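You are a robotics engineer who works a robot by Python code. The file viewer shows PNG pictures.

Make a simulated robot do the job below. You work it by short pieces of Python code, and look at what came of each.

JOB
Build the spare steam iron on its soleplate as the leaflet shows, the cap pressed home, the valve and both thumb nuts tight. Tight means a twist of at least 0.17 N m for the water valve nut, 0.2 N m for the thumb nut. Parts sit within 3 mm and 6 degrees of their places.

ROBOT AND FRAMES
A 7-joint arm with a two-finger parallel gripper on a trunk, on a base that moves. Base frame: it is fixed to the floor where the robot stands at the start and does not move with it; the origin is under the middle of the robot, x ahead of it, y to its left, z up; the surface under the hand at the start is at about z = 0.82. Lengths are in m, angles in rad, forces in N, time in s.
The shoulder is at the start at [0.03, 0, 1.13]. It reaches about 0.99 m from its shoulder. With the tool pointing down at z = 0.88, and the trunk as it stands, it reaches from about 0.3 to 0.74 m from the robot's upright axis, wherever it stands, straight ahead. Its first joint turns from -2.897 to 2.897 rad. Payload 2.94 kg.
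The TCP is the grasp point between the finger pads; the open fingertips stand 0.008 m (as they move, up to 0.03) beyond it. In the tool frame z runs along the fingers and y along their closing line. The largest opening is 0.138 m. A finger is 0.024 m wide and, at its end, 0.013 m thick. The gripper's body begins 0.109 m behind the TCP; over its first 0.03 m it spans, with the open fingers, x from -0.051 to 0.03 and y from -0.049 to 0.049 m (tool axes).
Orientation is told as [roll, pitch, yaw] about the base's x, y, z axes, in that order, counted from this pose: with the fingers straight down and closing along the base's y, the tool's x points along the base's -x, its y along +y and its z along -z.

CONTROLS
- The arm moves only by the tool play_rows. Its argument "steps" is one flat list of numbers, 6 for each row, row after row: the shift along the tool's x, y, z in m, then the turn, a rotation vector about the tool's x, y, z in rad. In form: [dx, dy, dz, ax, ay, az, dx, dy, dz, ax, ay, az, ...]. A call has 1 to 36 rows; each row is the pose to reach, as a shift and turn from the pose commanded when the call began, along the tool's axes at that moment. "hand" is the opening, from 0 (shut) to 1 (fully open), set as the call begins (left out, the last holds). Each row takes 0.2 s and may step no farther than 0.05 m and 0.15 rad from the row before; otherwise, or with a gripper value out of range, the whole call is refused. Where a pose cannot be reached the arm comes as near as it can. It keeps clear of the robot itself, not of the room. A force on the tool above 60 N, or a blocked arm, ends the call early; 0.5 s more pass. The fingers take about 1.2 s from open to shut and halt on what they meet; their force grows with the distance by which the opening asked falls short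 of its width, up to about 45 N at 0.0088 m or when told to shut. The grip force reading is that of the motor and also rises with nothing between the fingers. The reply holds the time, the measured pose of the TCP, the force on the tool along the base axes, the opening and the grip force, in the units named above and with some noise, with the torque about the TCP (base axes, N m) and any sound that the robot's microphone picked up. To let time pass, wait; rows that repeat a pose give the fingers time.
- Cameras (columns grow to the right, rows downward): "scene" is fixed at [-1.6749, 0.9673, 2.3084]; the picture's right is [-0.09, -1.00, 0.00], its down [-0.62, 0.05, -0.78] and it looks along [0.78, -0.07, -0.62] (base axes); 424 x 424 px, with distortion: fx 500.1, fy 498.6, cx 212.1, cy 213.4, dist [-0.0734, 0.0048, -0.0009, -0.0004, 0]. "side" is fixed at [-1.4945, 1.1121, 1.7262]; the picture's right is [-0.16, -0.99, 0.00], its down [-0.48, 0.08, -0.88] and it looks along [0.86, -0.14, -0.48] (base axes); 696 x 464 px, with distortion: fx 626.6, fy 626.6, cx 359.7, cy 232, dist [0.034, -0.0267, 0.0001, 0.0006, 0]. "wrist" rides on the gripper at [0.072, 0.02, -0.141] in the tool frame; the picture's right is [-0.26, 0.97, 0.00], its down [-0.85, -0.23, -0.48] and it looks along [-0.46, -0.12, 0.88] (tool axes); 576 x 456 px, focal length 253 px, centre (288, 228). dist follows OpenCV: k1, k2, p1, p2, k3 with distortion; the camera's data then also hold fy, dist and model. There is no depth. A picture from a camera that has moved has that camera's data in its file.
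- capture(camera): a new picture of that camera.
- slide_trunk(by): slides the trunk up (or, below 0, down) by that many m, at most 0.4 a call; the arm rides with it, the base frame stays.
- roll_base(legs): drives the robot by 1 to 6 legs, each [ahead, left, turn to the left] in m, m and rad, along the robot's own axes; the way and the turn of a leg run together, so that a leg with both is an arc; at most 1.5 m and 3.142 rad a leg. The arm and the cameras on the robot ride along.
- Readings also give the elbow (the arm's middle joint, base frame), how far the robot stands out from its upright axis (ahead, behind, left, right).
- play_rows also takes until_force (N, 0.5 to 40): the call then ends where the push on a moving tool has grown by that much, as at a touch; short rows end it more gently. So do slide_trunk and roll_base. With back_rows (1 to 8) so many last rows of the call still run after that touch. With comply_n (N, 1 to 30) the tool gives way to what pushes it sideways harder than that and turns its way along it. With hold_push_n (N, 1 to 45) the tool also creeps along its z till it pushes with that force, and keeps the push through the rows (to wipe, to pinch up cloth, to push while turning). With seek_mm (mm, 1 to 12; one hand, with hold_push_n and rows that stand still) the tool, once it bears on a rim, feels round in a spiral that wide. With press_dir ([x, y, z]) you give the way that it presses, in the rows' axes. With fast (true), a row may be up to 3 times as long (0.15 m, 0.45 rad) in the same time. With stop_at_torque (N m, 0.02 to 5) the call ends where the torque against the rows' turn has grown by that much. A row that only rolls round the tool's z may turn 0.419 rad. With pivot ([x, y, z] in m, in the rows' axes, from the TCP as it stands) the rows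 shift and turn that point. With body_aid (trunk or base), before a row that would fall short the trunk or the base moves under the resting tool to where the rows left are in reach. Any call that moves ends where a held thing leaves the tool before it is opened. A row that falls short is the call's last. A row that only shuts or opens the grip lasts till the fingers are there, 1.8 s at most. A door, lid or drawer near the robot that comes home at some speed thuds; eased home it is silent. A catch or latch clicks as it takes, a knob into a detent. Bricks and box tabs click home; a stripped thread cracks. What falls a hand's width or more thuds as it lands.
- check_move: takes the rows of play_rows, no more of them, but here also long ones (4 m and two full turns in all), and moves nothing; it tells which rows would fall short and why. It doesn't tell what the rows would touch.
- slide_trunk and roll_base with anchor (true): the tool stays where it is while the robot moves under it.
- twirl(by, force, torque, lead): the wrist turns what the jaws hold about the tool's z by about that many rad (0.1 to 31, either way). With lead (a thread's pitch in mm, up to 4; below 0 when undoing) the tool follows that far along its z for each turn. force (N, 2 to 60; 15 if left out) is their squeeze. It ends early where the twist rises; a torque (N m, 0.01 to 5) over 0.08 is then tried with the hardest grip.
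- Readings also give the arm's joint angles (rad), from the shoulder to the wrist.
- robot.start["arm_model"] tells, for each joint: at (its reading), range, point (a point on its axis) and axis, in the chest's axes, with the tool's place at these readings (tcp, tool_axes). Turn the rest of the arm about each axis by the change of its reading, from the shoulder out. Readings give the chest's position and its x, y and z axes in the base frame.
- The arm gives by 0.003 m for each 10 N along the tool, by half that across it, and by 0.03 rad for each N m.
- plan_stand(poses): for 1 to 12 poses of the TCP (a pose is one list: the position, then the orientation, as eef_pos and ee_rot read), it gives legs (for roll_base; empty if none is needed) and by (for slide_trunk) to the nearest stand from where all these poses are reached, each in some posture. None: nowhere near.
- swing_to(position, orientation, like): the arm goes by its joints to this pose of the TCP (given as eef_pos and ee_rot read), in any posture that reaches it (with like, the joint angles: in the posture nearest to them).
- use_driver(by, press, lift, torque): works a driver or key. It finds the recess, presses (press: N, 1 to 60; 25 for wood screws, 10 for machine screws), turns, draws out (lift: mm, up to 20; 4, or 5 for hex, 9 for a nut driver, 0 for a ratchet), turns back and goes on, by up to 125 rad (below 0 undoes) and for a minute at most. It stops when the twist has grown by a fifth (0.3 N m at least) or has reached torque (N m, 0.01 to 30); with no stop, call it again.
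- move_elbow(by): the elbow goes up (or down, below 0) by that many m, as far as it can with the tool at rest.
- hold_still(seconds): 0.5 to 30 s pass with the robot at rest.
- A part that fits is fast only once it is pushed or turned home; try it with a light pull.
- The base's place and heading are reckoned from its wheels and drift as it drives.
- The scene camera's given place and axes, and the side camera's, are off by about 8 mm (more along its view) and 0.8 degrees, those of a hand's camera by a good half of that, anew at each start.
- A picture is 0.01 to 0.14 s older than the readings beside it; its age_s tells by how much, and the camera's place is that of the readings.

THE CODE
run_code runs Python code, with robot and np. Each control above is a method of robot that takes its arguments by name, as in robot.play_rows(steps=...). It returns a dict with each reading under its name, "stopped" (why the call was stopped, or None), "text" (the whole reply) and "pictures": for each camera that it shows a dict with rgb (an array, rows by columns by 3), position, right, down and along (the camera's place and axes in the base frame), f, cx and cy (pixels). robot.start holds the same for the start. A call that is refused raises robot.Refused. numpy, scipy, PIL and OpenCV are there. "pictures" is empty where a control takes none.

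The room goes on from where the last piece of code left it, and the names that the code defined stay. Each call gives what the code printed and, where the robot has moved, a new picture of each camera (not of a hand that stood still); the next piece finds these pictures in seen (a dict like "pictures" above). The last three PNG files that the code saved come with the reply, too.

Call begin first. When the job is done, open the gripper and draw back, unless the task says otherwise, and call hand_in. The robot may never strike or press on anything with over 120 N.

Request:
begin()

```text
The code runs in /workdir/runs/start0.
time: 0.0
eef_pos: [0.4206, 0.0997, 1.1369]
ee_rot: [-0.001, -0.001, 0.0]
wrist_force: [0.0, 0.3, 0.1]
moment: [-0.01, -0.03, 0.01]
finger_gap: 0.1382
grip_force: 0.0
joint angles: [-0.262, 0.072, -0.012, 1.815, 0.002, 1.253, 0.25]
elbow: [0.0877, 0.0162, 1.4845]
trunk travel left (down, up): [-0.35, 0.104]
robot x, y, heading: [0.0008, -0.001, -0.002]
stands out: [0.472, 0.283, 0.286, 0.283]
chest position: [-0.0001, 0.0004, 1.1292]
chest axes: [[1.0, 0.0, 0.0], [0.0, 1.0, 0.0], [0.0, 0.0, 1.0]]
at 0 s; pictures: scene, wrist, side
```

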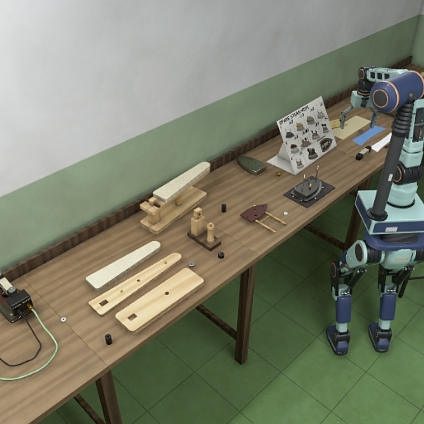

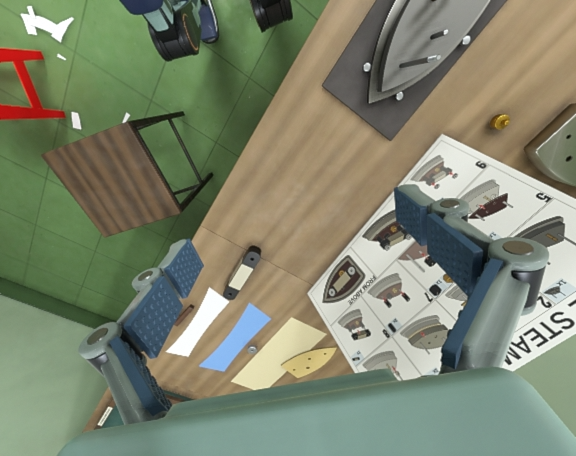

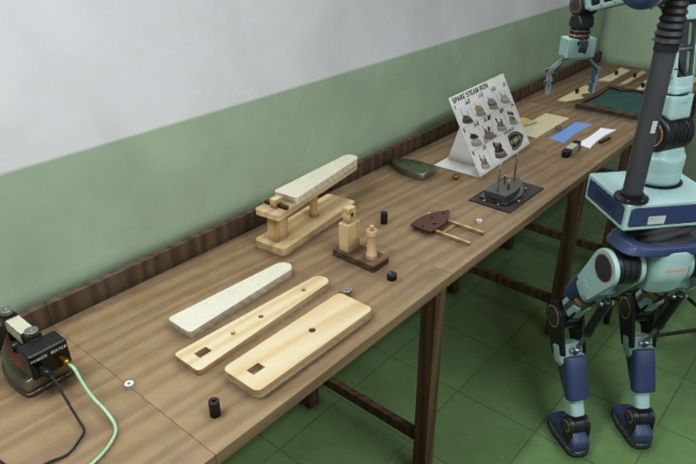

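```python
import json
from PIL import Image
print(robot.start.keys())
for k,v in robot.start.items():
    if k not in ('pictures',): print(k, v)
for k,p in robot.start['pictures'].items():
    print(k,{a:b for a,b in p.items() if a!='rgb'})
def save(img,name,s=1,box=None):
    im=Image.fromarray(img)
    if box: im=im.crop(box)
    if s!=1: im=im.resize((int(im.width*s),int(im.height*s)),Image.LANCZOS)
    im.save(name)
P=robot.start['pictures']
save(P['side']['rgb'],'a.png',4,(370,40,696,290))
save(P['scene']['rgb'],'b.png',4,(170,60,424,280))
save(P['wrist']['rgb'],'c.png',2.5)
```

```text
dict_keys(['stopped', 'text', 'time', 'eef_pos', 'ee_rot', 'wrist_force', 'moment', 'finger_gap', 'grip_force', 'joint angles', 'elbow', 'trunk travel left (down, up)', 'robot x, y, heading', 'stands out', 'chest position', 'chest axes', 'pictures', 'arm_model'])
stopped None
text time: 0.0
eef_pos: [0.4206, 0.0997, 1.1369]
ee_rot: [-0.001, -0.001, 0.0]
wrist_force: [0.0, 0.3, 0.1]
moment: [-0.01, -0.03, 0.01]
finger_gap: 0.1382
grip_force: 0.0
joint angles: [-0.262, 0.072, -0.012, 1.815, 0.002, 1.253, 0.25]
elbow: [0.0877, 0.0162, 1.4845]
trunk travel left (down, up): [-0.35, 0.104]
robot x, y, heading: [0.0008, -0.001, -0.002]
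stands out: [0.472, 0.283, 0.286, 0.283]
chest position: [-0.0001, 0.0004, 1.1292]
chest axes: [[1.0, 0.0, 0.0], [0.0, 1.0, 0.0], [0.0, 0.0, 1.0]]
time 0.0
eef_pos [0.4206, 0.0997, 1.1369]
ee_rot [-0.001, -0.001, 0.0]
wrist_force [0.0, 0.3, 0.1]
moment [-0.01, -0.03, 0.01]
finger_gap 0.1382
grip_force 0.0
joint angles [-0.262, 0.072, -0.012, 1.815, 0.002, 1.253, 0.25]
elbow [0.0877, 0.0162, 1.4845]
trunk travel left (down, up) [-0.35, 0.104]
robot x, y, heading [0.0008, -0.001, -0.002]
stands out [0.472, 0.283, 0.286, 0.283]
chest position [-0.0001, 0.0004, 1.1292]
chest axes [[1.0, 0.0, 0.0], [0.0, 1.0, 0.0], [0.0, 0.0, 1.0]]
arm_model {'at': [-0.2611, 0.07226, -0.01169, 1.81549, 0.00105, 1.25384, 0.24923], 'range': [[-2.86234, 2.86234], [-1.46608, 2.05949], [-2.56563, 2.56563], [0.03491, 2.56563], [-2.86234, 2.86234], [-2.00713, 2.00713], [-3.00197, 3.00197]], 'point': [[0.03, 0.0, -0.14], [0.03, 0.0, 0.0], [0.0375, 0.002, 0.1077], [0.0882, 0.0151, 0.3566], [0.2016, 0.044, 0.3542], [0.4208, 0.0998, 0.28], [0.4208, 0.0998, 0.21]], 'axis': [[0.0, 0.0, -1.0], [-0.2582, 0.9661, 0.0], [0.0697, 0.0186, 0.9974], [-0.2469, 0.969, -0.0008], [0.9208, 0.2344, -0.3117], [-0.2466, 0.9691, 0.0001], [0.0, 0.0001, -1.0]], 'slides': [False, False, False, False, False, False, False], 'tcp': [0.4208, 0.0999, 0.008], 'tool_axes': [[-1.0, -0.0001, 0.0], [-0.0001, 1.0, 0.0001], [0.0, 0.0001, -1.0]]}
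scene {'position': array([-1.6749,  0.9673,  2.3084]), 'right': array([-0.0862, -0.9963,  0.    ]), 'down': array([-0.6196,  0.0536, -0.7831]), 'along': array([ 0.7802, -0.0675, -0.6219]), 'f': 500.1, 'cx': 212.1, 'cy': 213.4, 'fy': 498.6, 'dist': array([-0.0734,  0.0048, -0.0009, -0.0004,  0.    ]), 'model': 'radial', 'age_s': 0.036}
wrist {'position': array([0.3484, 0.1187, 1.2791]), 'right': array([ 2.616e-01,  9.652e-01, -6.000e-04]), 'down': array([ 0.8492, -0.2299,  0.4755]), 'along': array([ 0.4588, -0.1248, -0.8797]), 'f': 252.8, 'cx': 288.0, 'cy': 228.0, 'age_s': 0.02}
side {'position': array([-1.4945,  1.1121,  1.7262]), 'right': array([-0.1612, -0.9869,  0.    ]), 'down': array([-0.4753,  0.0776, -0.8764]), 'along': array([ 0.8649, -0.1413, -0.4816]), 'f': 626.6, 'cx': 359.7, 'cy': 232.0, 'fy': 626.6, 'dist': array([ 0.034 , -0.0267,  0.0001,  0.0006,  0.    ]), 'model': 'radial', 'age_s': 0.062}
at 0 s; pictures: a.png, b.png, c.png
```

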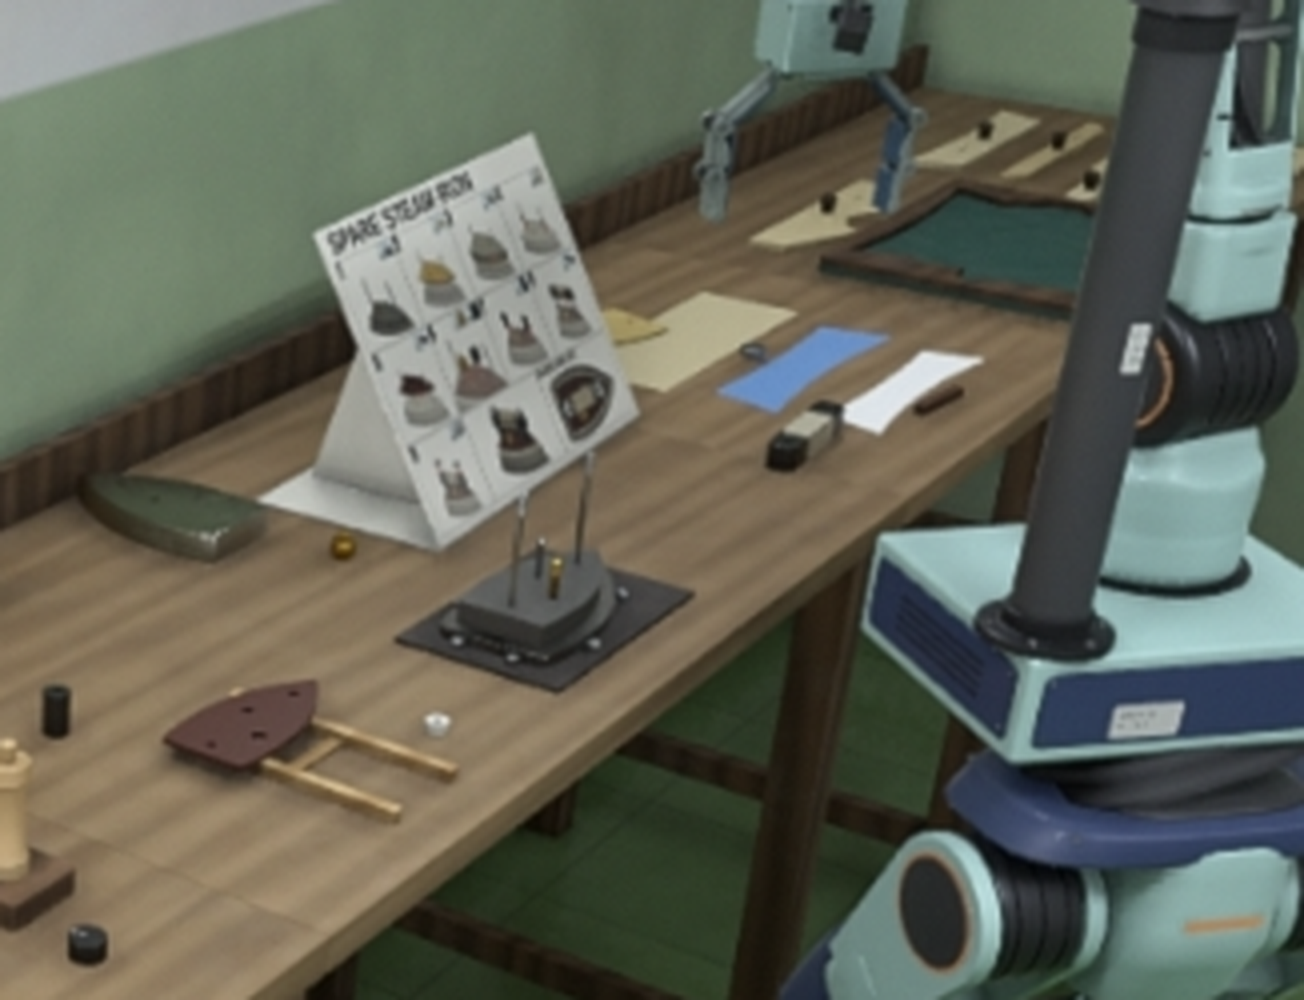

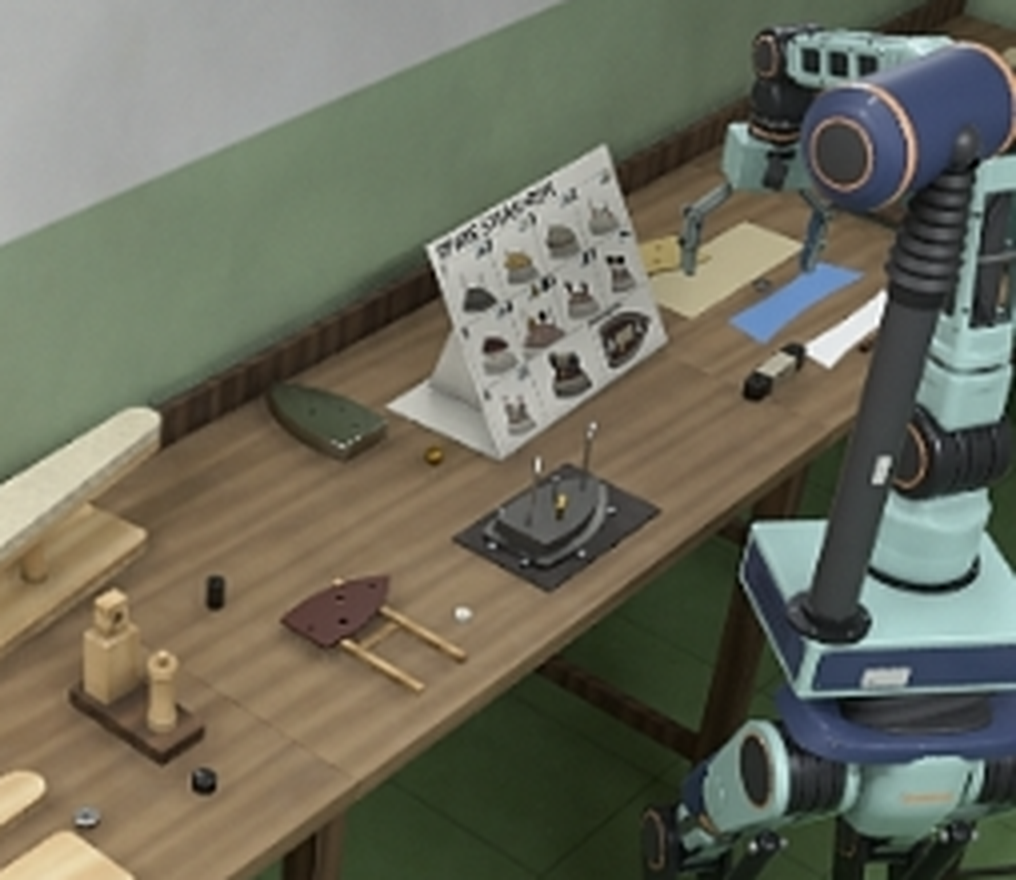

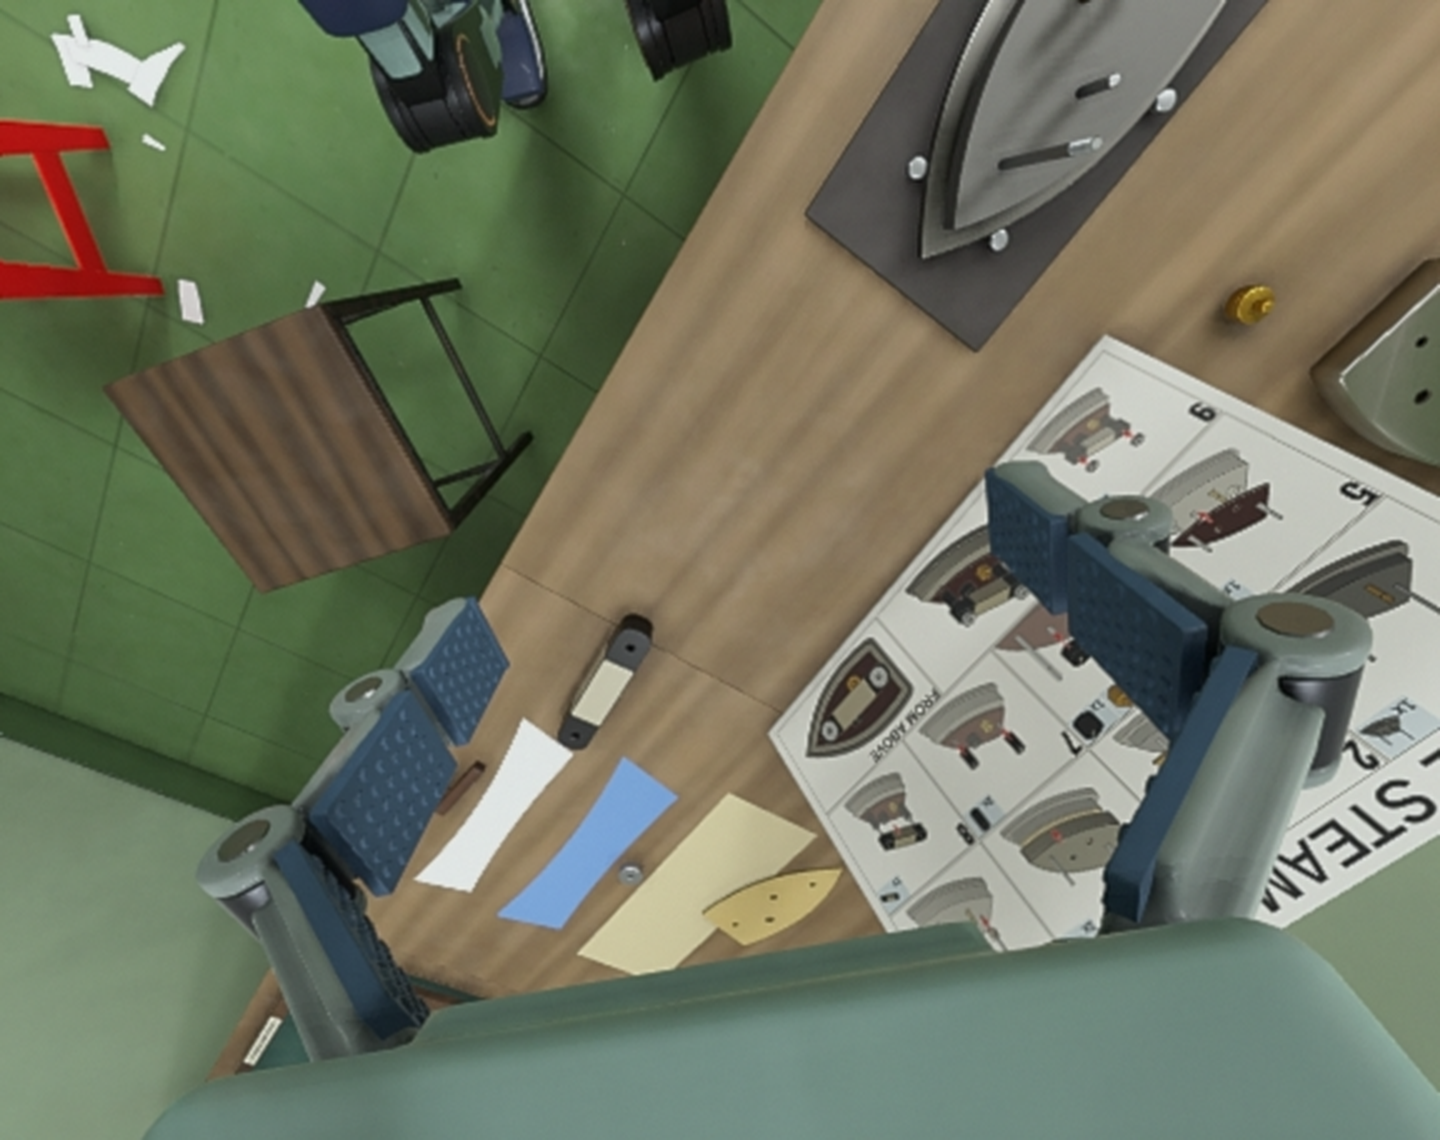

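```python
import cv2
from scipy.spatial.transform import Rotation as Rot
np.set_printoptions(precision=4,suppress=True,linewidth=150)
R0=np.diag([-1.,1,-1])
def rpy2R(r): return Rot.from_euler('xyz',r).as_matrix()@R0
def R2rpy(R): return Rot.from_matrix(R@R0.T).as_euler('xyz')
def camR(p): return np.array([p['right'],p['down'],p['along']],float)
def proj(p,X):
    X=np.asarray(X,float); c=(X-np.array(p['position']))@camR(p).T
    x=c[...,0]/c[...,2]; y=c[...,1]/c[...,2]
    if 'dist' in p and p['dist'] is not None:
        k1,k2,p1,p2,k3=p['dist']; r2=x*x+y*y; f=1+k1*r2+k2*r2*r2+k3*r2**3
        x,y=x*f+2*p1*x*y+p2*(r2+2*x*x), y*f+p1*(r2+2*y*y)+2*p2*x*y
    return np.stack([p['f']*x+p['cx'],p.get('fy',p['f'])*y+p['cy']],-1)
def ray(p,uv):
    K=np.array([[p['f'],0,p['cx']],[0,p.get('fy',p['f']),p['cy']],[0,0,1.]])
    d=np.array(p['dist'],float) if 'dist' in p else np.zeros(5)
    n=cv2.undistortPoints(np.array(uv,float).reshape(1,1,2),K,d).ravel()
    v=np.array([n[0],n[1],1])@camR(p); return v/np.linalg.norm(v)
def unproj(p,uv,z):
    v=ray(p,uv); o=np.array(p['position']); return o+v*(z-o[2])/v[2]
def tri(obs):
    A=np.zeros((3,3));b=np.zeros(3)
    for p,uv in obs:
        v=ray(p,uv);M=np.eye(3)-np.outer(v,v);A+=M;b+=M@np.array(p['position'])
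    X=np.linalg.solve(A,b)
    return X,[np.round(proj(p,X)-np.array(uv),1) for p,uv in obs]
S=P['side'];C=P['scene'];W=P['wrist']
def sa(u,v): return (370+u/4,40+v/4)
def sb(u,v): return (170+u/4,60+v/4)
print('valve',tri([(S,sa(343,546)),(C,sb(433,456)),(W,(1250/2.5,304/2.5))]))
print('leaflet corner',tri([(S,sa(440,548)),(C,sb(502,458)),(W,(1107/2.5,336/2.5))]))
print('leaflet corner2',tri([(S,sa(640,412)),(C,sb(668,340)),(W,(768/2.5,733/2.5))]))
print('mat corner',tri([(S,sa(694,595)),(C,sb(660,511)),(W,(807/2.5,214/2.5))]))
print('leaf top',tri([(S,sa(313,236)),(C,sb(425,247))]),tri([(S,sa(532,134)),(C,sb(605,145))]))
for n,uv in dict(shell=(413,168),valve=(456,176),sole=(505,194),dark=(431,221),white=(479,221),blk=(384,220),blk2=(392,277),nut=(346,291),washer=(129,384),blk3=(214,412),handle=(571,151),nut2=(558,128),yellow=(528,122),iron=(35,375),edge1=(213,463),edge2=(640,145),back1=(0,340),back2=(600,62)).items():
    print(n,unproj(S,uv,0.825))
```

```text
valve (array([0.4801, 0.4384, 0.8291]), [array([ 1.2, -1.9]), array([-1.6,  0.7]), array([-3.6, -0.2])])
leaflet corner (array([0.4766, 0.3487, 0.8234]), [array([ 1.4, -2.2]), array([-2.1,  0.6]), array([-4.8, -0.7])])
leaflet corner2 (array([0.7636, 0.0423, 0.8227]), [array([ 1. , -1.2]), array([-2.5,  0.2]), array([-4.4, -0.8])])
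mat corner (array([0.3523, 0.1663, 0.816 ]), [array([ 0.4, -1.2]), array([-1.9,  0.4]), array([-5.2, -0.4])])
leaf top (array([0.6651, 0.4273, 1.0461]), [array([1.3, 0.5]), array([-0.8, -0.4])]) (array([0.9486, 0.1102, 1.0508]), [array([1.8, 0.8]), array([-1.2, -0.6])])
shell [0.5732 0.5764 0.825 ]
valve [0.4774 0.4425 0.825 ]
sole [0.3063 0.3249 0.825 ]
dark [0.158  0.6194 0.825 ]
white [0.1342 0.4737 0.825 ]
blk [0.1879 0.7611 0.825 ]
blk2 [-0.1333  0.8033  0.825 ]
nut [-0.1786  0.9325  0.825 ]
washer [-0.4422  1.4229  0.825 ]
blk3 [-0.5516  1.2469  0.825 ]
handle [ 0.6363 -0.0672  0.825 ]
nut2 [ 0.8945 -0.1325  0.825 ]
yellow [ 0.9898 -0.0381  0.825 ]
iron [-0.3811  1.621   0.825 ]
edge1 [-0.6773  1.2435  0.825 ]
edge2 [ 0.6513 -0.3631  0.825 ]
back1 [-0.245   1.7318  0.825 ]
back2 [ 1.9274 -0.8644  0.825 ]
at 0 s; pictures: none, as the robot has not moved
```

```python
def topview(p,c,ang,w,h,res,z,interp=cv2.INTER_CUBIC):
    # image up = direction ang (base frame)
    up=np.array([np.cos(ang),np.sin(ang),0]); rt=np.array([np.sin(ang),-np.cos(ang),0])
    nx,ny=int(w/res),int(h/res)
    u,v=np.meshgrid((np.arange(nx)-nx/2)*res,(np.arange(ny)-ny/2)*res)
    X=np.array([c[0],c[1],z])+u[...,None]*rt-v[...,None]*up
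    uv=proj(p,X).astype(np.float32)
    return cv2.remap(p['rgb'],uv[...,0],uv[...,1],interp)
a=np.radians(40)
t1=topview(S,(0.3,0.5),a,3.2,1.2,0.002,0.82); t2=topview(C,(0.3,0.5),a,3.2,1.2,0.002,0.82)
save(np.vstack([t1,t2]),'a.png')
save(S['rgb'],'b.png',3.5,(0,140,420,464))
```

```text
at 0 s; pictures: a.png, b.png
```

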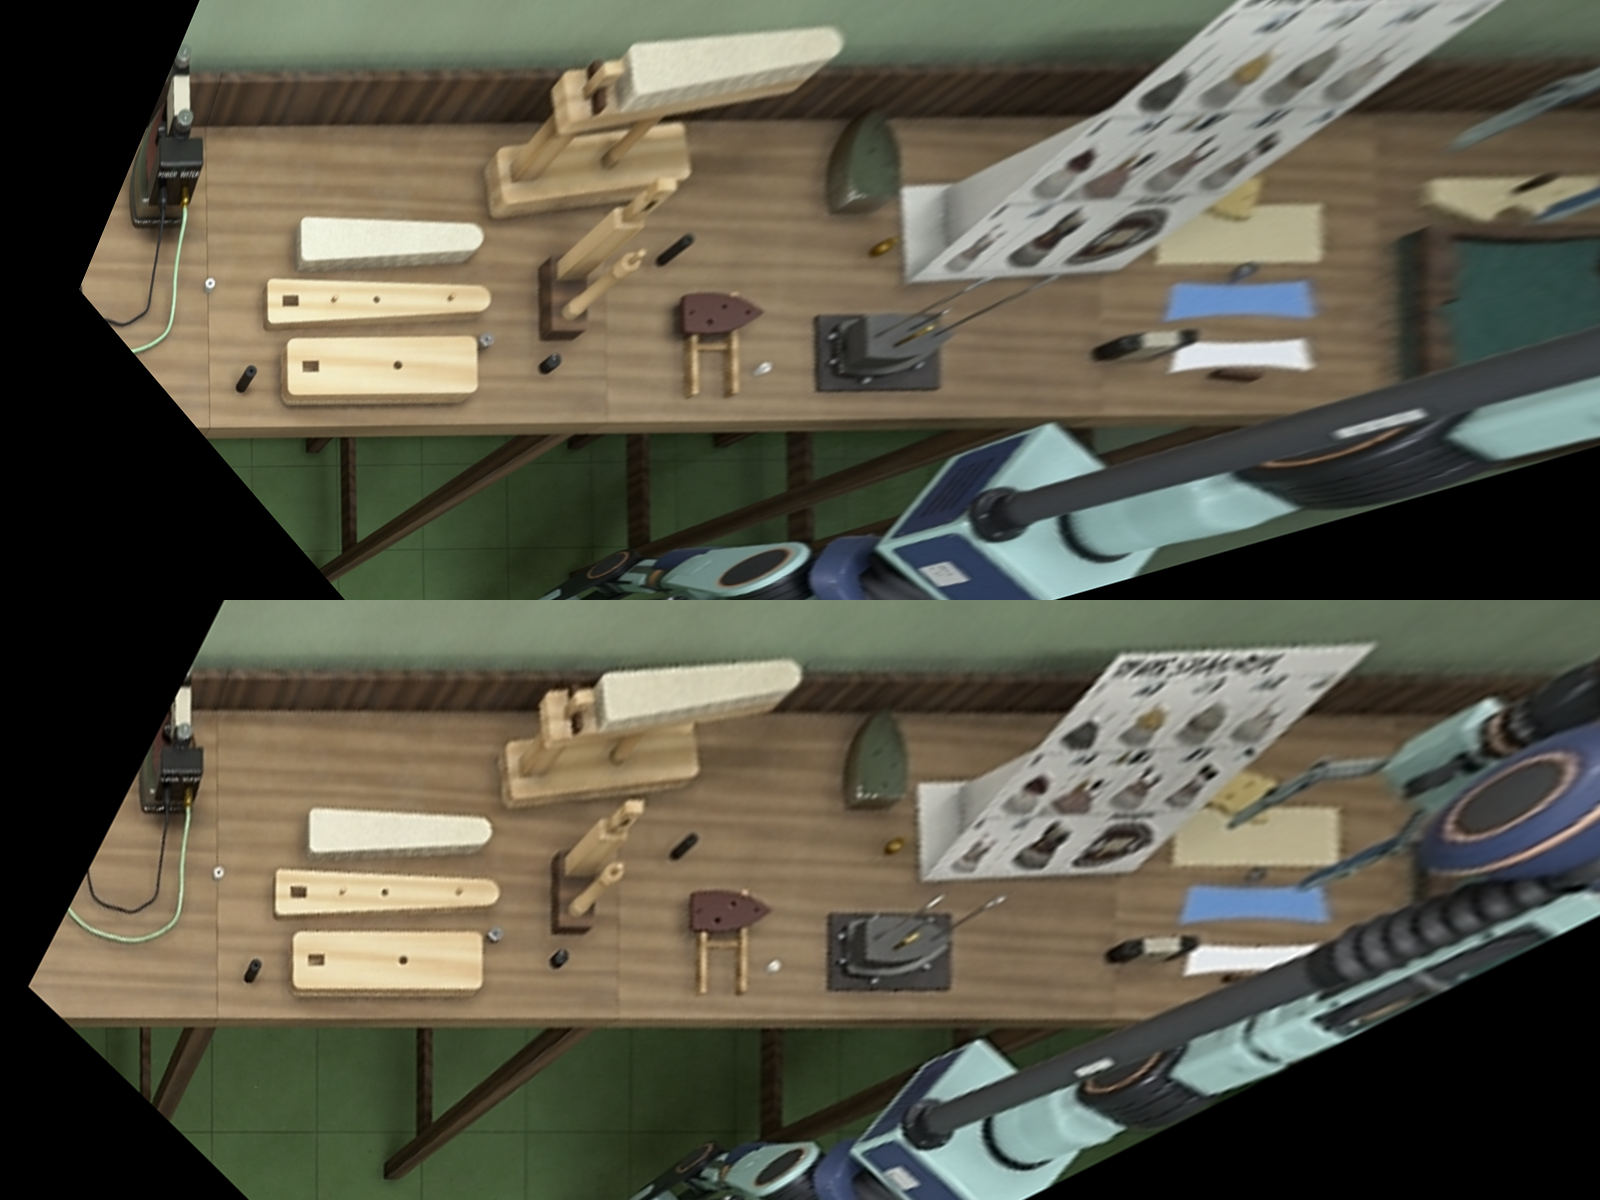

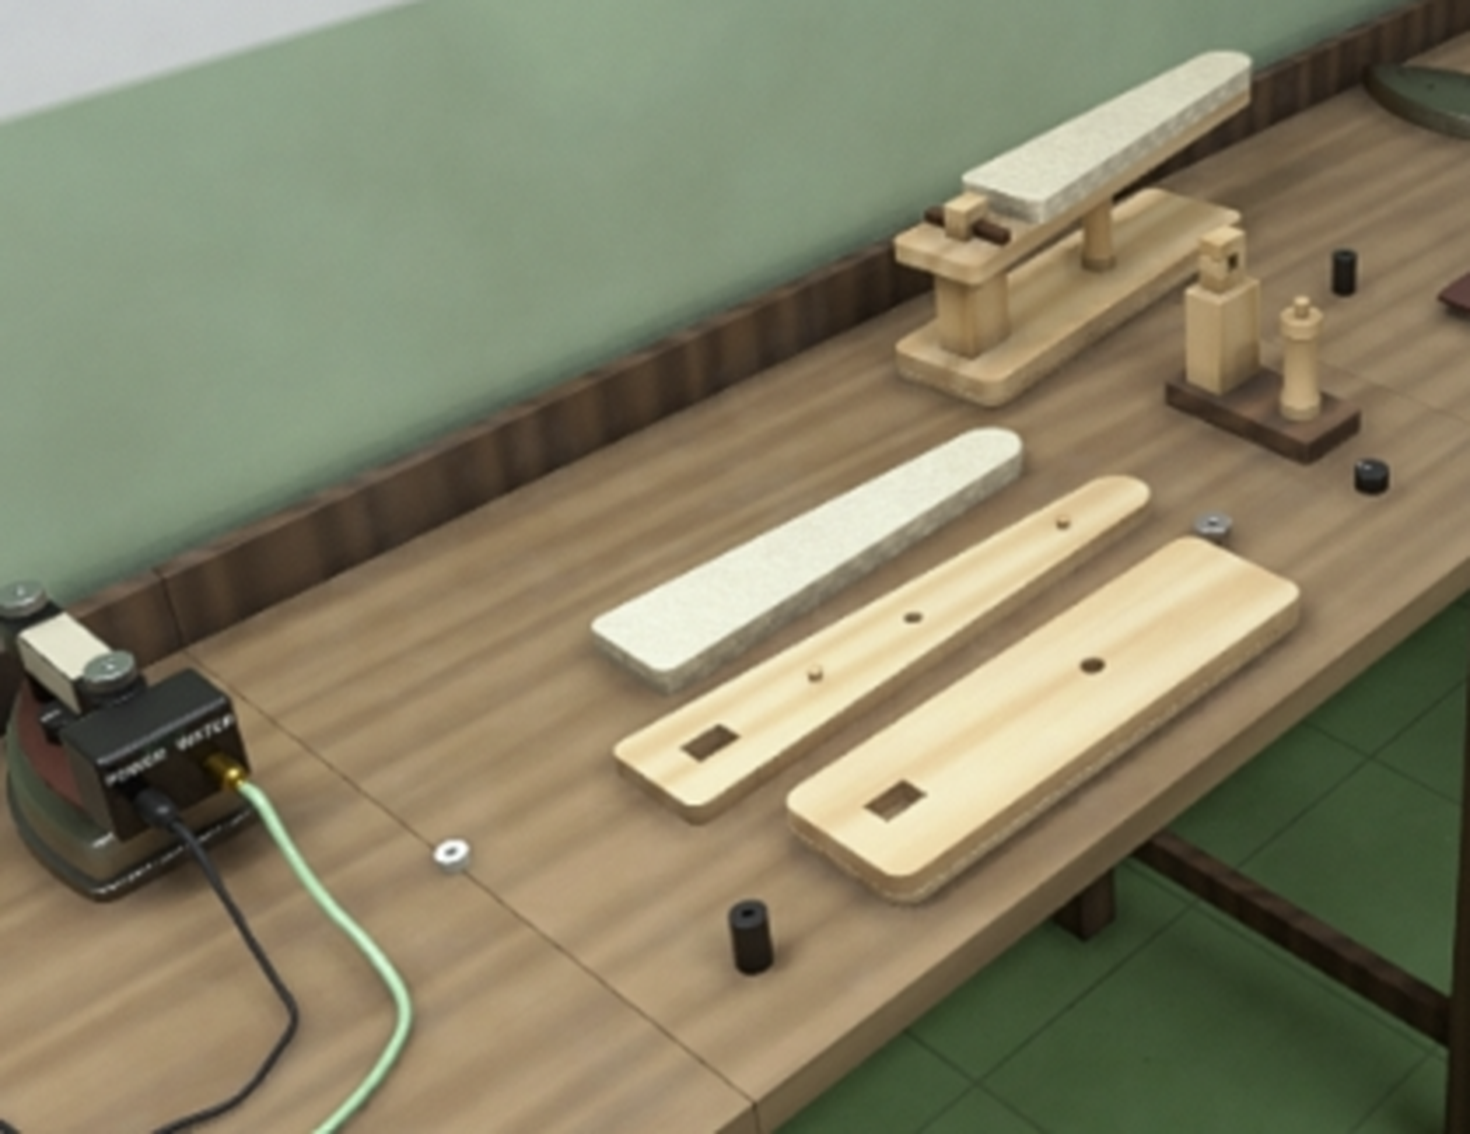

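```python
ANG=np.radians(40)
Av=np.array([np.cos(ANG),np.sin(ANG),0]);Lv=np.array([-np.sin(ANG),np.cos(ANG),0]);Zv=np.array([0,0,1.])
def B(a,l,z): return a*Av+l*Lv+z*Zv
def toB(X): X=np.asarray(X); return np.array([X@Av,X@Lv,X[2]])
for uv in [(505,567),(828,0),(660,290),(230,1040)]: print(toB(unproj(W,(uv[0]/2.5,uv[1]/2.5),0.82)))
print('platform',[toB(tri([(S,sa(*a)),(C,sb(*b))])[0]) for a,b in [((878,536),(752,522)),((1015,665),(815,648)),((1015,762),(810,702))]])
last=dict(robot.start)
cmd={'p':np.array(last['eef_pos']),'R':rpy2R(last['ee_rot'])}
def brief(r):
    print('t=%.1f'%r['time'],'B',toB(r['eef_pos']),'rpy',np.round(r['ee_rot'],3),'F',r['wrist_force'],'M',r['moment'],'gap',r['finger_gap'],'gf',r['grip_force'],'stop:',r['stopped'])
    known=('time','eef_pos','ee_rot','wrist_force','moment','finger_gap','grip_force','joint angles','elbow','trunk travel','robot x','stands out','chest ')
    for ln in r['text'].split('\n'):
        if not ln.startswith(known): print('   >',ln)
def sync(r=None):
    r=r or last
    cmd['p']=np.array(r['eef_pos']);cmd['R']=rpy2R(r['ee_rot'])
def upd(r,v=True):
    global last
    last=r
    if v: brief(r)
    return r
def mkrows(poses):
    out=[]
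    for p,R in poses:
        out+=list(cmd['R'].T@(p-cmd['p']))+list(Rot.from_matrix(cmd['R'].T@R).as_rotvec())
    return [float(x) for x in out]
def interp(p0,Ra,p1,Rb,step=0.03,astep=0.12,nmin=1):
    rv=Rot.from_matrix(Ra.T@Rb).as_rotvec()
    n=max(nmin,int(np.ceil(np.linalg.norm(p1-p0)/step)),int(np.ceil(np.linalg.norm(rv)/astep)))
    return [(p0+(p1-p0)*k/n,Ra@Rot.from_rotvec(rv*k/n).as_matrix()) for k in range(1,n+1)]
def chk(p,R=None):
    R=cmd['R'] if R is None else R
    return robot.check_move(steps=mkrows([(np.array(p),R)]))['text']
def Rd(yaw_b,pitch=0,roll=0):
    # tool down, yaw counted in the bench frame (deg); pitch>0 leans fingers toward the tool's -x (outward)
    return Rot.from_euler('z',ANG+np.radians(yaw_b)).as_matrix()@Rot.from_euler('y',-np.radians(pitch)).as_matrix()@Rot.from_euler('x',np.radians(roll)).as_matrix()@R0
print(toB(cmd['p']))
print(chk(B(0.40,-0.05,1.12),Rd(0,20)))
print(robot.plan_stand(poses=[list(B(0.81,0.07,0.86))+[0,0,ANG]])['text'])
```

```text
[ 0.3378 -0.4357  0.82  ]
[ 0.3285 -0.0073  0.82  ]
[ 0.3308 -0.1856  0.82  ]
[ 0.3508 -1.3299  0.82  ]
platform [array([0.192 , 0.0077, 0.9523]), array([0.0272, 0.1504, 0.9455]), array([0.0141, 0.1526, 0.8758])]
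[ 0.3863 -0.194   1.1369]
every row is in reach
legs: [[0.225, 0.225, 0.0], [0.0, 0.0, 0.524]]
by: -0.3
at 0 s; pictures: scene, wrist, side
```

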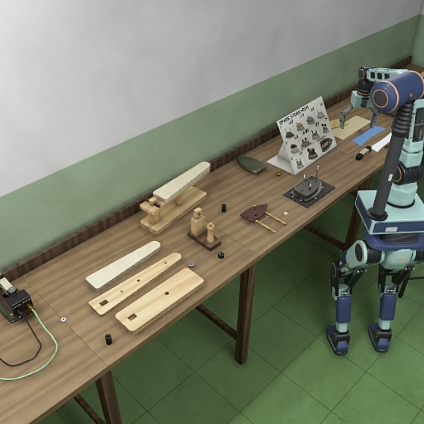

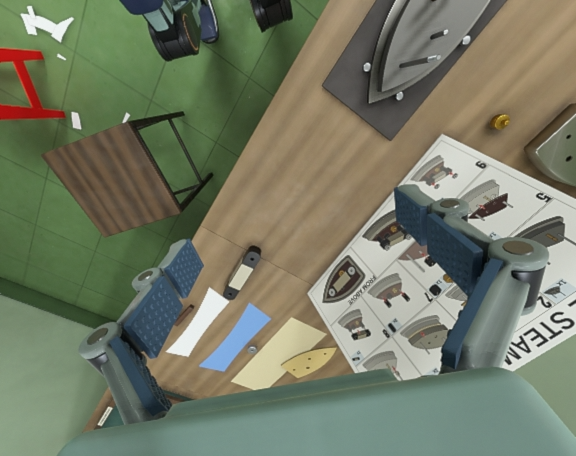

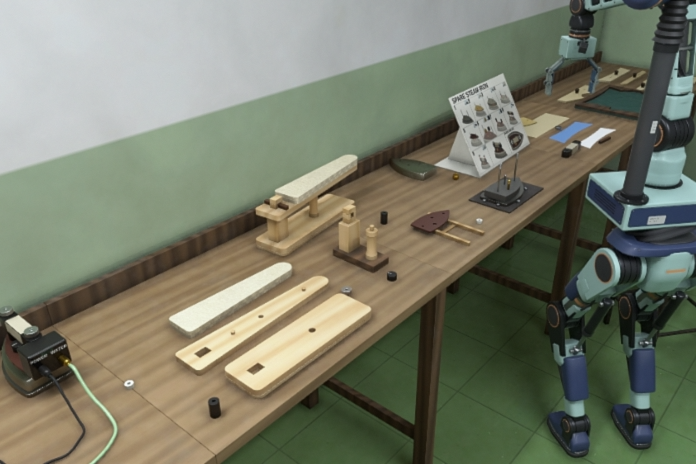

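```python
def play(poses,hand=None,v=True,**kw):
    r=None
    for i in range(0,len(poses),36):
        ch=poses[i:i+36]
        a=dict(steps=mkrows(ch),**kw)
        if hand is not None: a['hand']=float(hand)
        r=robot.play_rows(**a)
        upd(r,v and (i+36>=len(poses) or r['stopped']))
        if r['stopped'] or any(k in kw for k in ('hold_push_n','comply_n')):
            sync(r)
            if r['stopped']:
                if not v: brief(r)
                return r
        else:
            cmd['p'],cmd['R']=np.array(ch[-1][0]),np.array(ch[-1][1])
    return r
def go(p=None,R=None,step=0.03,astep=0.12,hand=None,hold=0,check=True,v=True,**kw):
    p=cmd['p'] if p is None else np.array(p,float); R=cmd['R'] if R is None else R
    ps=interp(cmd['p'],cmd['R'],p,R,step,astep)
    if check:
        t=robot.check_move(steps=mkrows([(p,R)]))['text']
        if 'every row is in reach' not in t: raise RuntimeError(t)
    return play(ps+[ps[-1]]*hold,hand=hand,v=v,**kw)
shots={}
def snap(name=None,cam='wrist'):
    r=robot.capture(camera=cam); p=r['pictures'][cam]
    p=dict(p)
    if 'eef_pos' in r: p['eef_pos']=np.array(r['eef_pos']);p['ee_rot']=np.array(r['ee_rot'])
    if name: shots[name]=p
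    return p
go(B(0.52,-0.22,1.08),Rd(0,25),hold=2)
p=snap('leaf0'); print(p.keys())
save(np.rot90(p['rgb'],2).copy(),'a.png',2.5)
```

```text
t=1.9 B [ 0.5172 -0.2169  1.0789] rpy [ 0.002 -0.433  0.696] F [-0.8, 0.1, 0.3] M [-0.02, 0.0, -0.03] gap 0.1382 gf 0.0 stop: None
   > mean force: [0.01, 0.55, -0.25]
   > joints allow a turn about the tool's z of: [3.84, -3.491]
dict_keys(['position', 'right', 'down', 'along', 'f', 'cx', 'cy', 'age_s', 'rgb'])
at 2 s; pictures: scene, wrist, side, a.png
```

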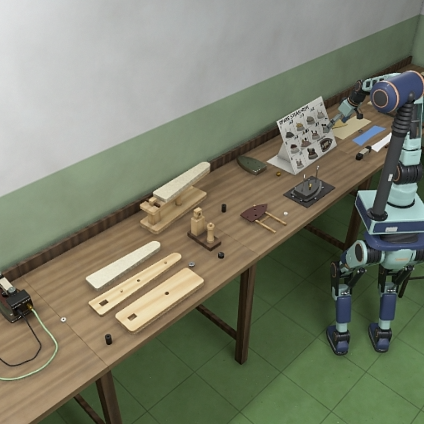

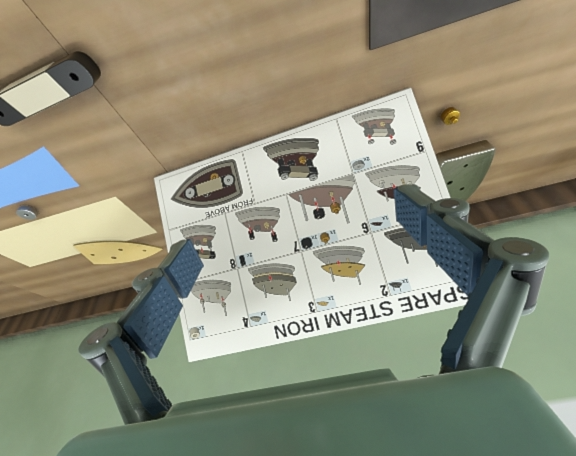

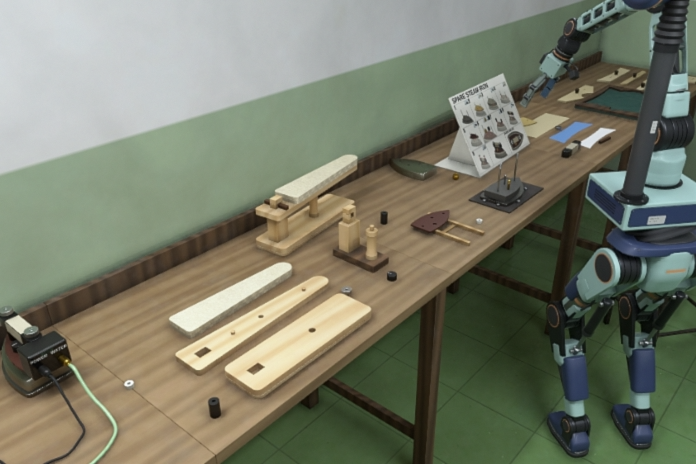

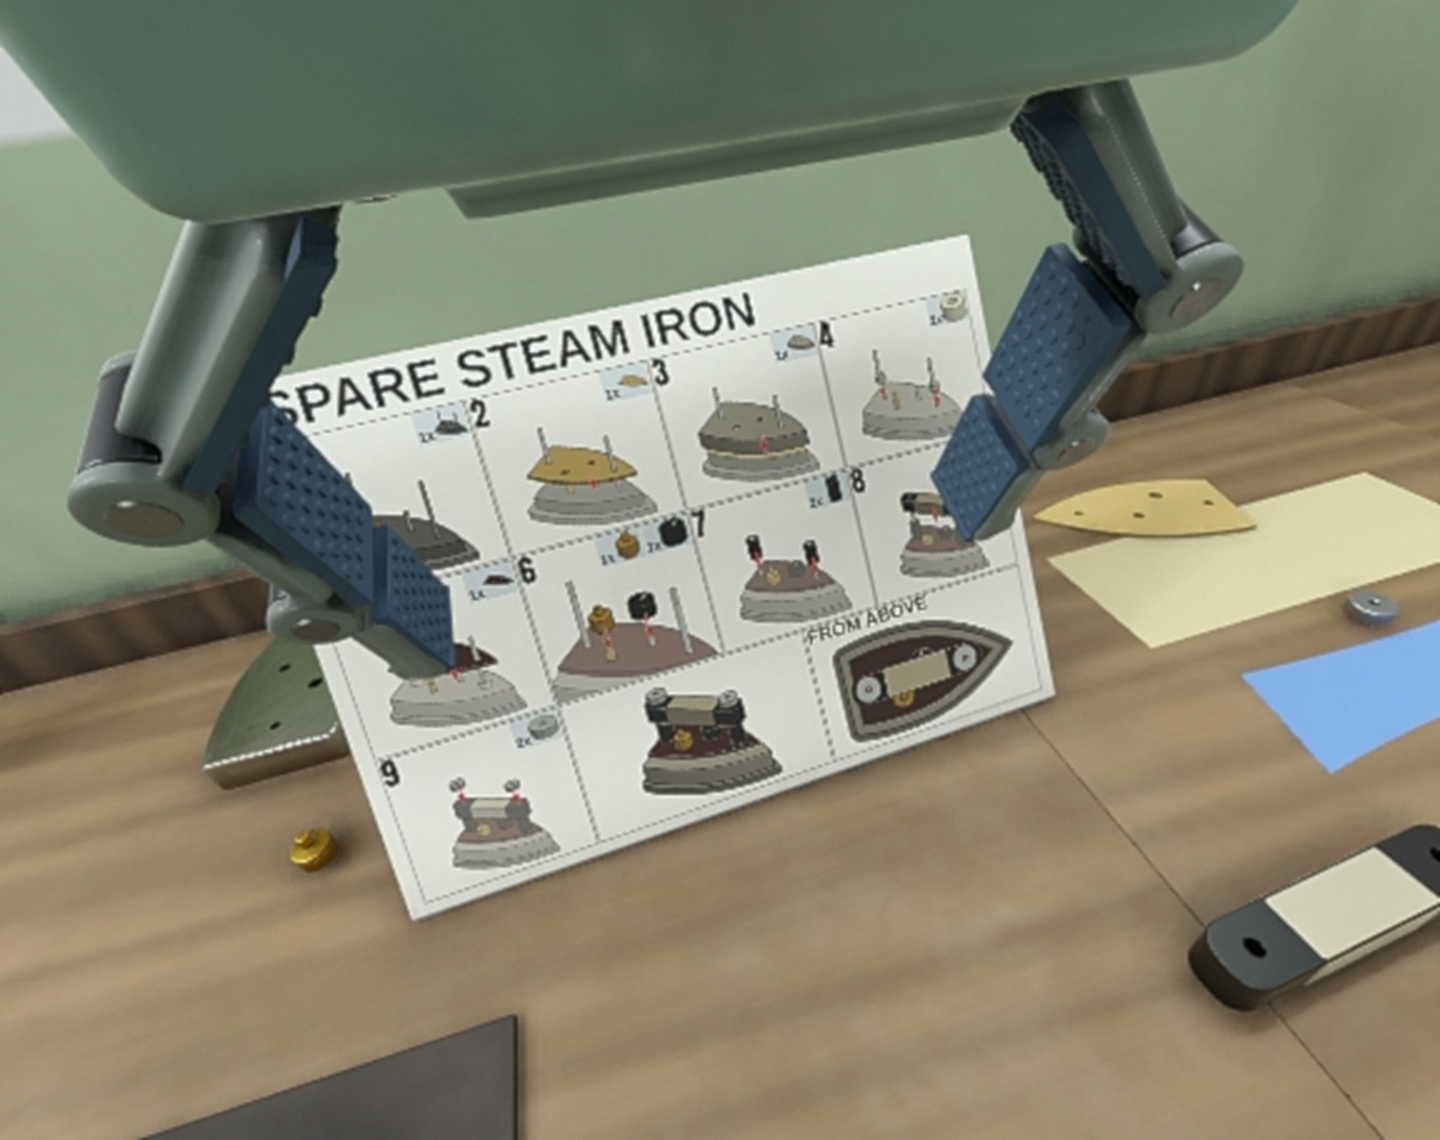

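```python
for i in range(4):
    r=robot.hold_still(seconds=0.5); print(toB(r['eef_pos']),r['ee_rot'],r['robot x, y, heading'],r['chest position'])
print(r['text'])
L0=shots['leaf0']
def rot(u,v,s=2.5): return (576-u/s-0.5,456-v/s-0.5)
def nr(u,v,s=2.5): return (u/s-0.5,v/s-0.5)
for a,b in [((412,920),(1107,336)),((1055,694),(768,733)),((312,843),(1257,302)),((517,1016),(977,351))]:
    X,e=tri([(L0,rot(*a)),(W,nr(*b))]);print(toB(X),e)
X,e=tri([(L0,rot(968,235)),(S,sa(532,134))]);print(toB(X),e)
```

```text
[ 0.5169 -0.2172  1.079 ] [0.004, -0.433, 0.695] [0.0008, -0.001, -0.002] [-0.0001, 0.0004, 1.1292]
[ 0.5169 -0.2171  1.079 ] [0.004, -0.433, 0.693] [0.0008, -0.001, -0.002] [-0.0001, 0.0004, 1.1292]
[ 0.5169 -0.2172  1.079 ] [0.004, -0.433, 0.693] [0.0008, -0.001, -0.002] [-0.0001, 0.0004, 1.1292]
[ 0.5169 -0.2172  1.079 ] [0.004, -0.433, 0.693] [0.0008, -0.001, -0.002] [-0.0001, 0.0004, 1.1292]
time: 4.0
eef_pos: [0.5356, 0.1659, 1.079]
ee_rot: [0.004, -0.433, 0.693]
wrist_force: [0.7, 0.0, -0.6]
mean force: [0.28, 0.23, 0.24]
moment: [0.01, -0.02, 0.0]
finger_gap: 0.1382
grip_force: 0.1
joint angles: [-0.14, 0.216, 0.087, 1.885, 0.284, 0.672, -0.663]
elbow: [0.137, 0.0177, 1.4749]
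trunk travel left (down, up): [-0.35, 0.104]
robot x, y, heading: [0.0008, -0.001, -0.002]
stands out: [0.6, 0.283, 0.286, 0.283]
chest position: [-0.0001, 0.0004, 1.1292]
chest axes: [[1.0, 0.0, 0.0], [0.0, 1.0, 0.0], [0.0, 0.0, 1.0]]
[ 0.5867 -0.0399  0.8447] [array([ 0.1, -2.3]), array([1.2, 1.2])]
[ 0.5314 -0.3492  0.9695] [array([-1.4,  0.4]), array([ 0.6, -0.6])]
[0.6504 0.0276 0.8448] [array([ 0.7, -3.3]), array([1.8, 2.2])]
[ 0.528  -0.0939  0.837 ] [array([-0.3, -3.4]), array([1.7, 1.2])]
[ 0.7518 -0.4235  1.0875] [array([ 1.2, -4.3]), array([ 0.2, -1.4])]
at 4 s; pictures: scene, wrist, side
```

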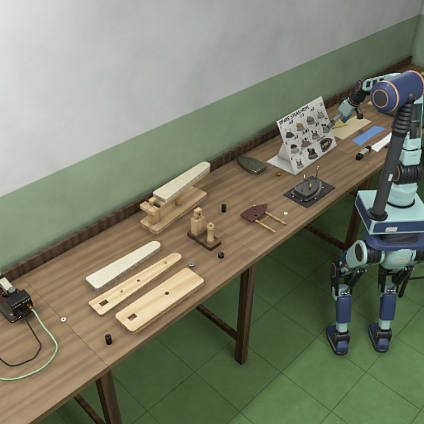

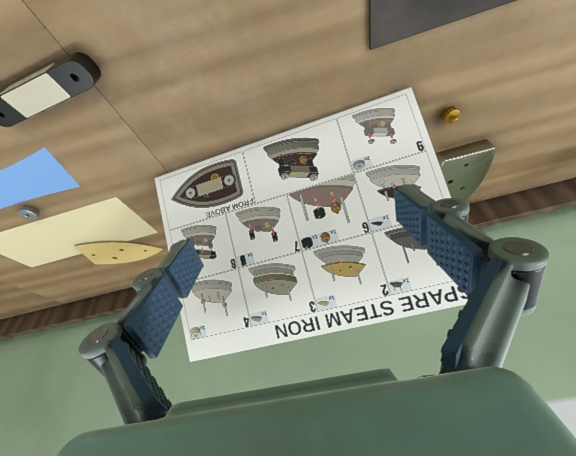

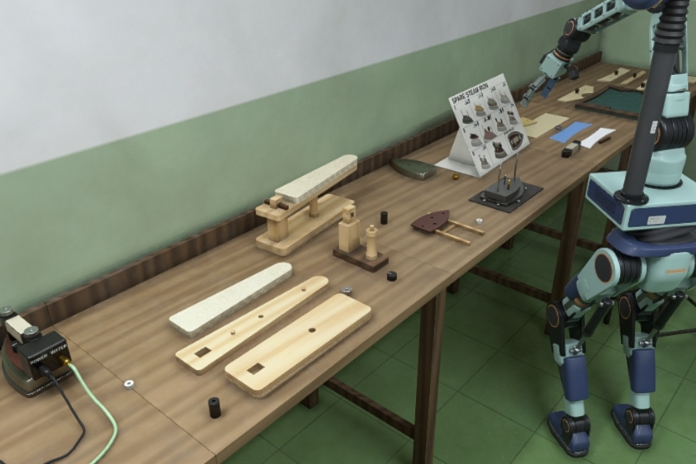

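```python
def leafpt(l,s,off=0):
    t=np.radians(32); return B(0.595+s*np.sin(t)-off*np.cos(t),l,0.825+s*np.cos(t)+off*np.sin(t))
for i,(l,s) in enumerate([(-0.16,0.20),(-0.35,0.20),(-0.35,0.09),(-0.16,0.09)]):
    go(leafpt(l,s,0.06),Rd(0,25),hold=2,step=0.02)
    robot.hold_still(seconds=0.5)
    snap('leaf%d'%(i+1))
go(leafpt(-0.16,0.2,0.15),hold=1)
ims=[np.rot90(shots['leaf%d'%i]['rgb'],2)[60:] for i in (1,2,4,3)]
save(np.vstack(ims[0:1]).copy(),'a.png',2.7)
save(np.vstack(ims[1:2]).copy(),'b.png',2.7)
save(np.hstack(ims[2:]).copy(),'c.png',1.7)
```

```text
t=6.1 B [ 0.6499 -0.1595  1.0257] rpy [ 0.004 -0.433  0.695] F [-0.1, -0.7, 0.7] M [0.0, 0.0, 0.03] gap 0.1382 gf 0.1 stop: None
   > mean force: [0.25, -0.06, -0.53]
   > joints allow a turn about the tool's z of: [4.014, -3.491]
t=9.1 B [ 0.6513 -0.3505  1.0268] rpy [ 0.004 -0.433  0.695] F [0.7, 0.0, 0.1] M [-0.03, -0.03, -0.01] gap 0.1382 gf 0.0 stop: None
   > mean force: [-0.19, -0.55, 0.11]
   > joints allow a turn about the tool's z of: [4.014, -2.793]
t=11.5 B [ 0.5914 -0.3487  0.9331] rpy [ 0.004 -0.433  0.693] F [-0.1, -0.5, 0.1] M [0.0, 0.01, 0.01] gap 0.1382 gf 0.0 stop: None
   > mean force: [-0.41, 0.11, -0.06]
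   > joints allow a turn about the tool's z of: [4.363, -2.967]
t=14.6 B [ 0.5923 -0.1581  0.9346] rpy [ 0.002 -0.433  0.693] F [0.1, 0.7, 0.8] M [-0.01, -0.02, 0.03] gap 0.1382 gf 0.0 stop: None
   > mean force: [-0.12, 0.12, -0.04]
   > joints allow a turn about the tool's z of: [4.189, -3.665]
t=16.6 B [ 0.5737 -0.1614  1.0756] rpy [ 0.002 -0.433  0.693] F [0.5, -0.2, 0.1] M [0.0, 0.01, -0.04] gap 0.1382 gf 0.1 stop: None
   > joints allow a turn about the tool's z of: [4.014, -3.491]
at 17 s; pictures: scene, wrist, side, a.png, b.png, c.png
```

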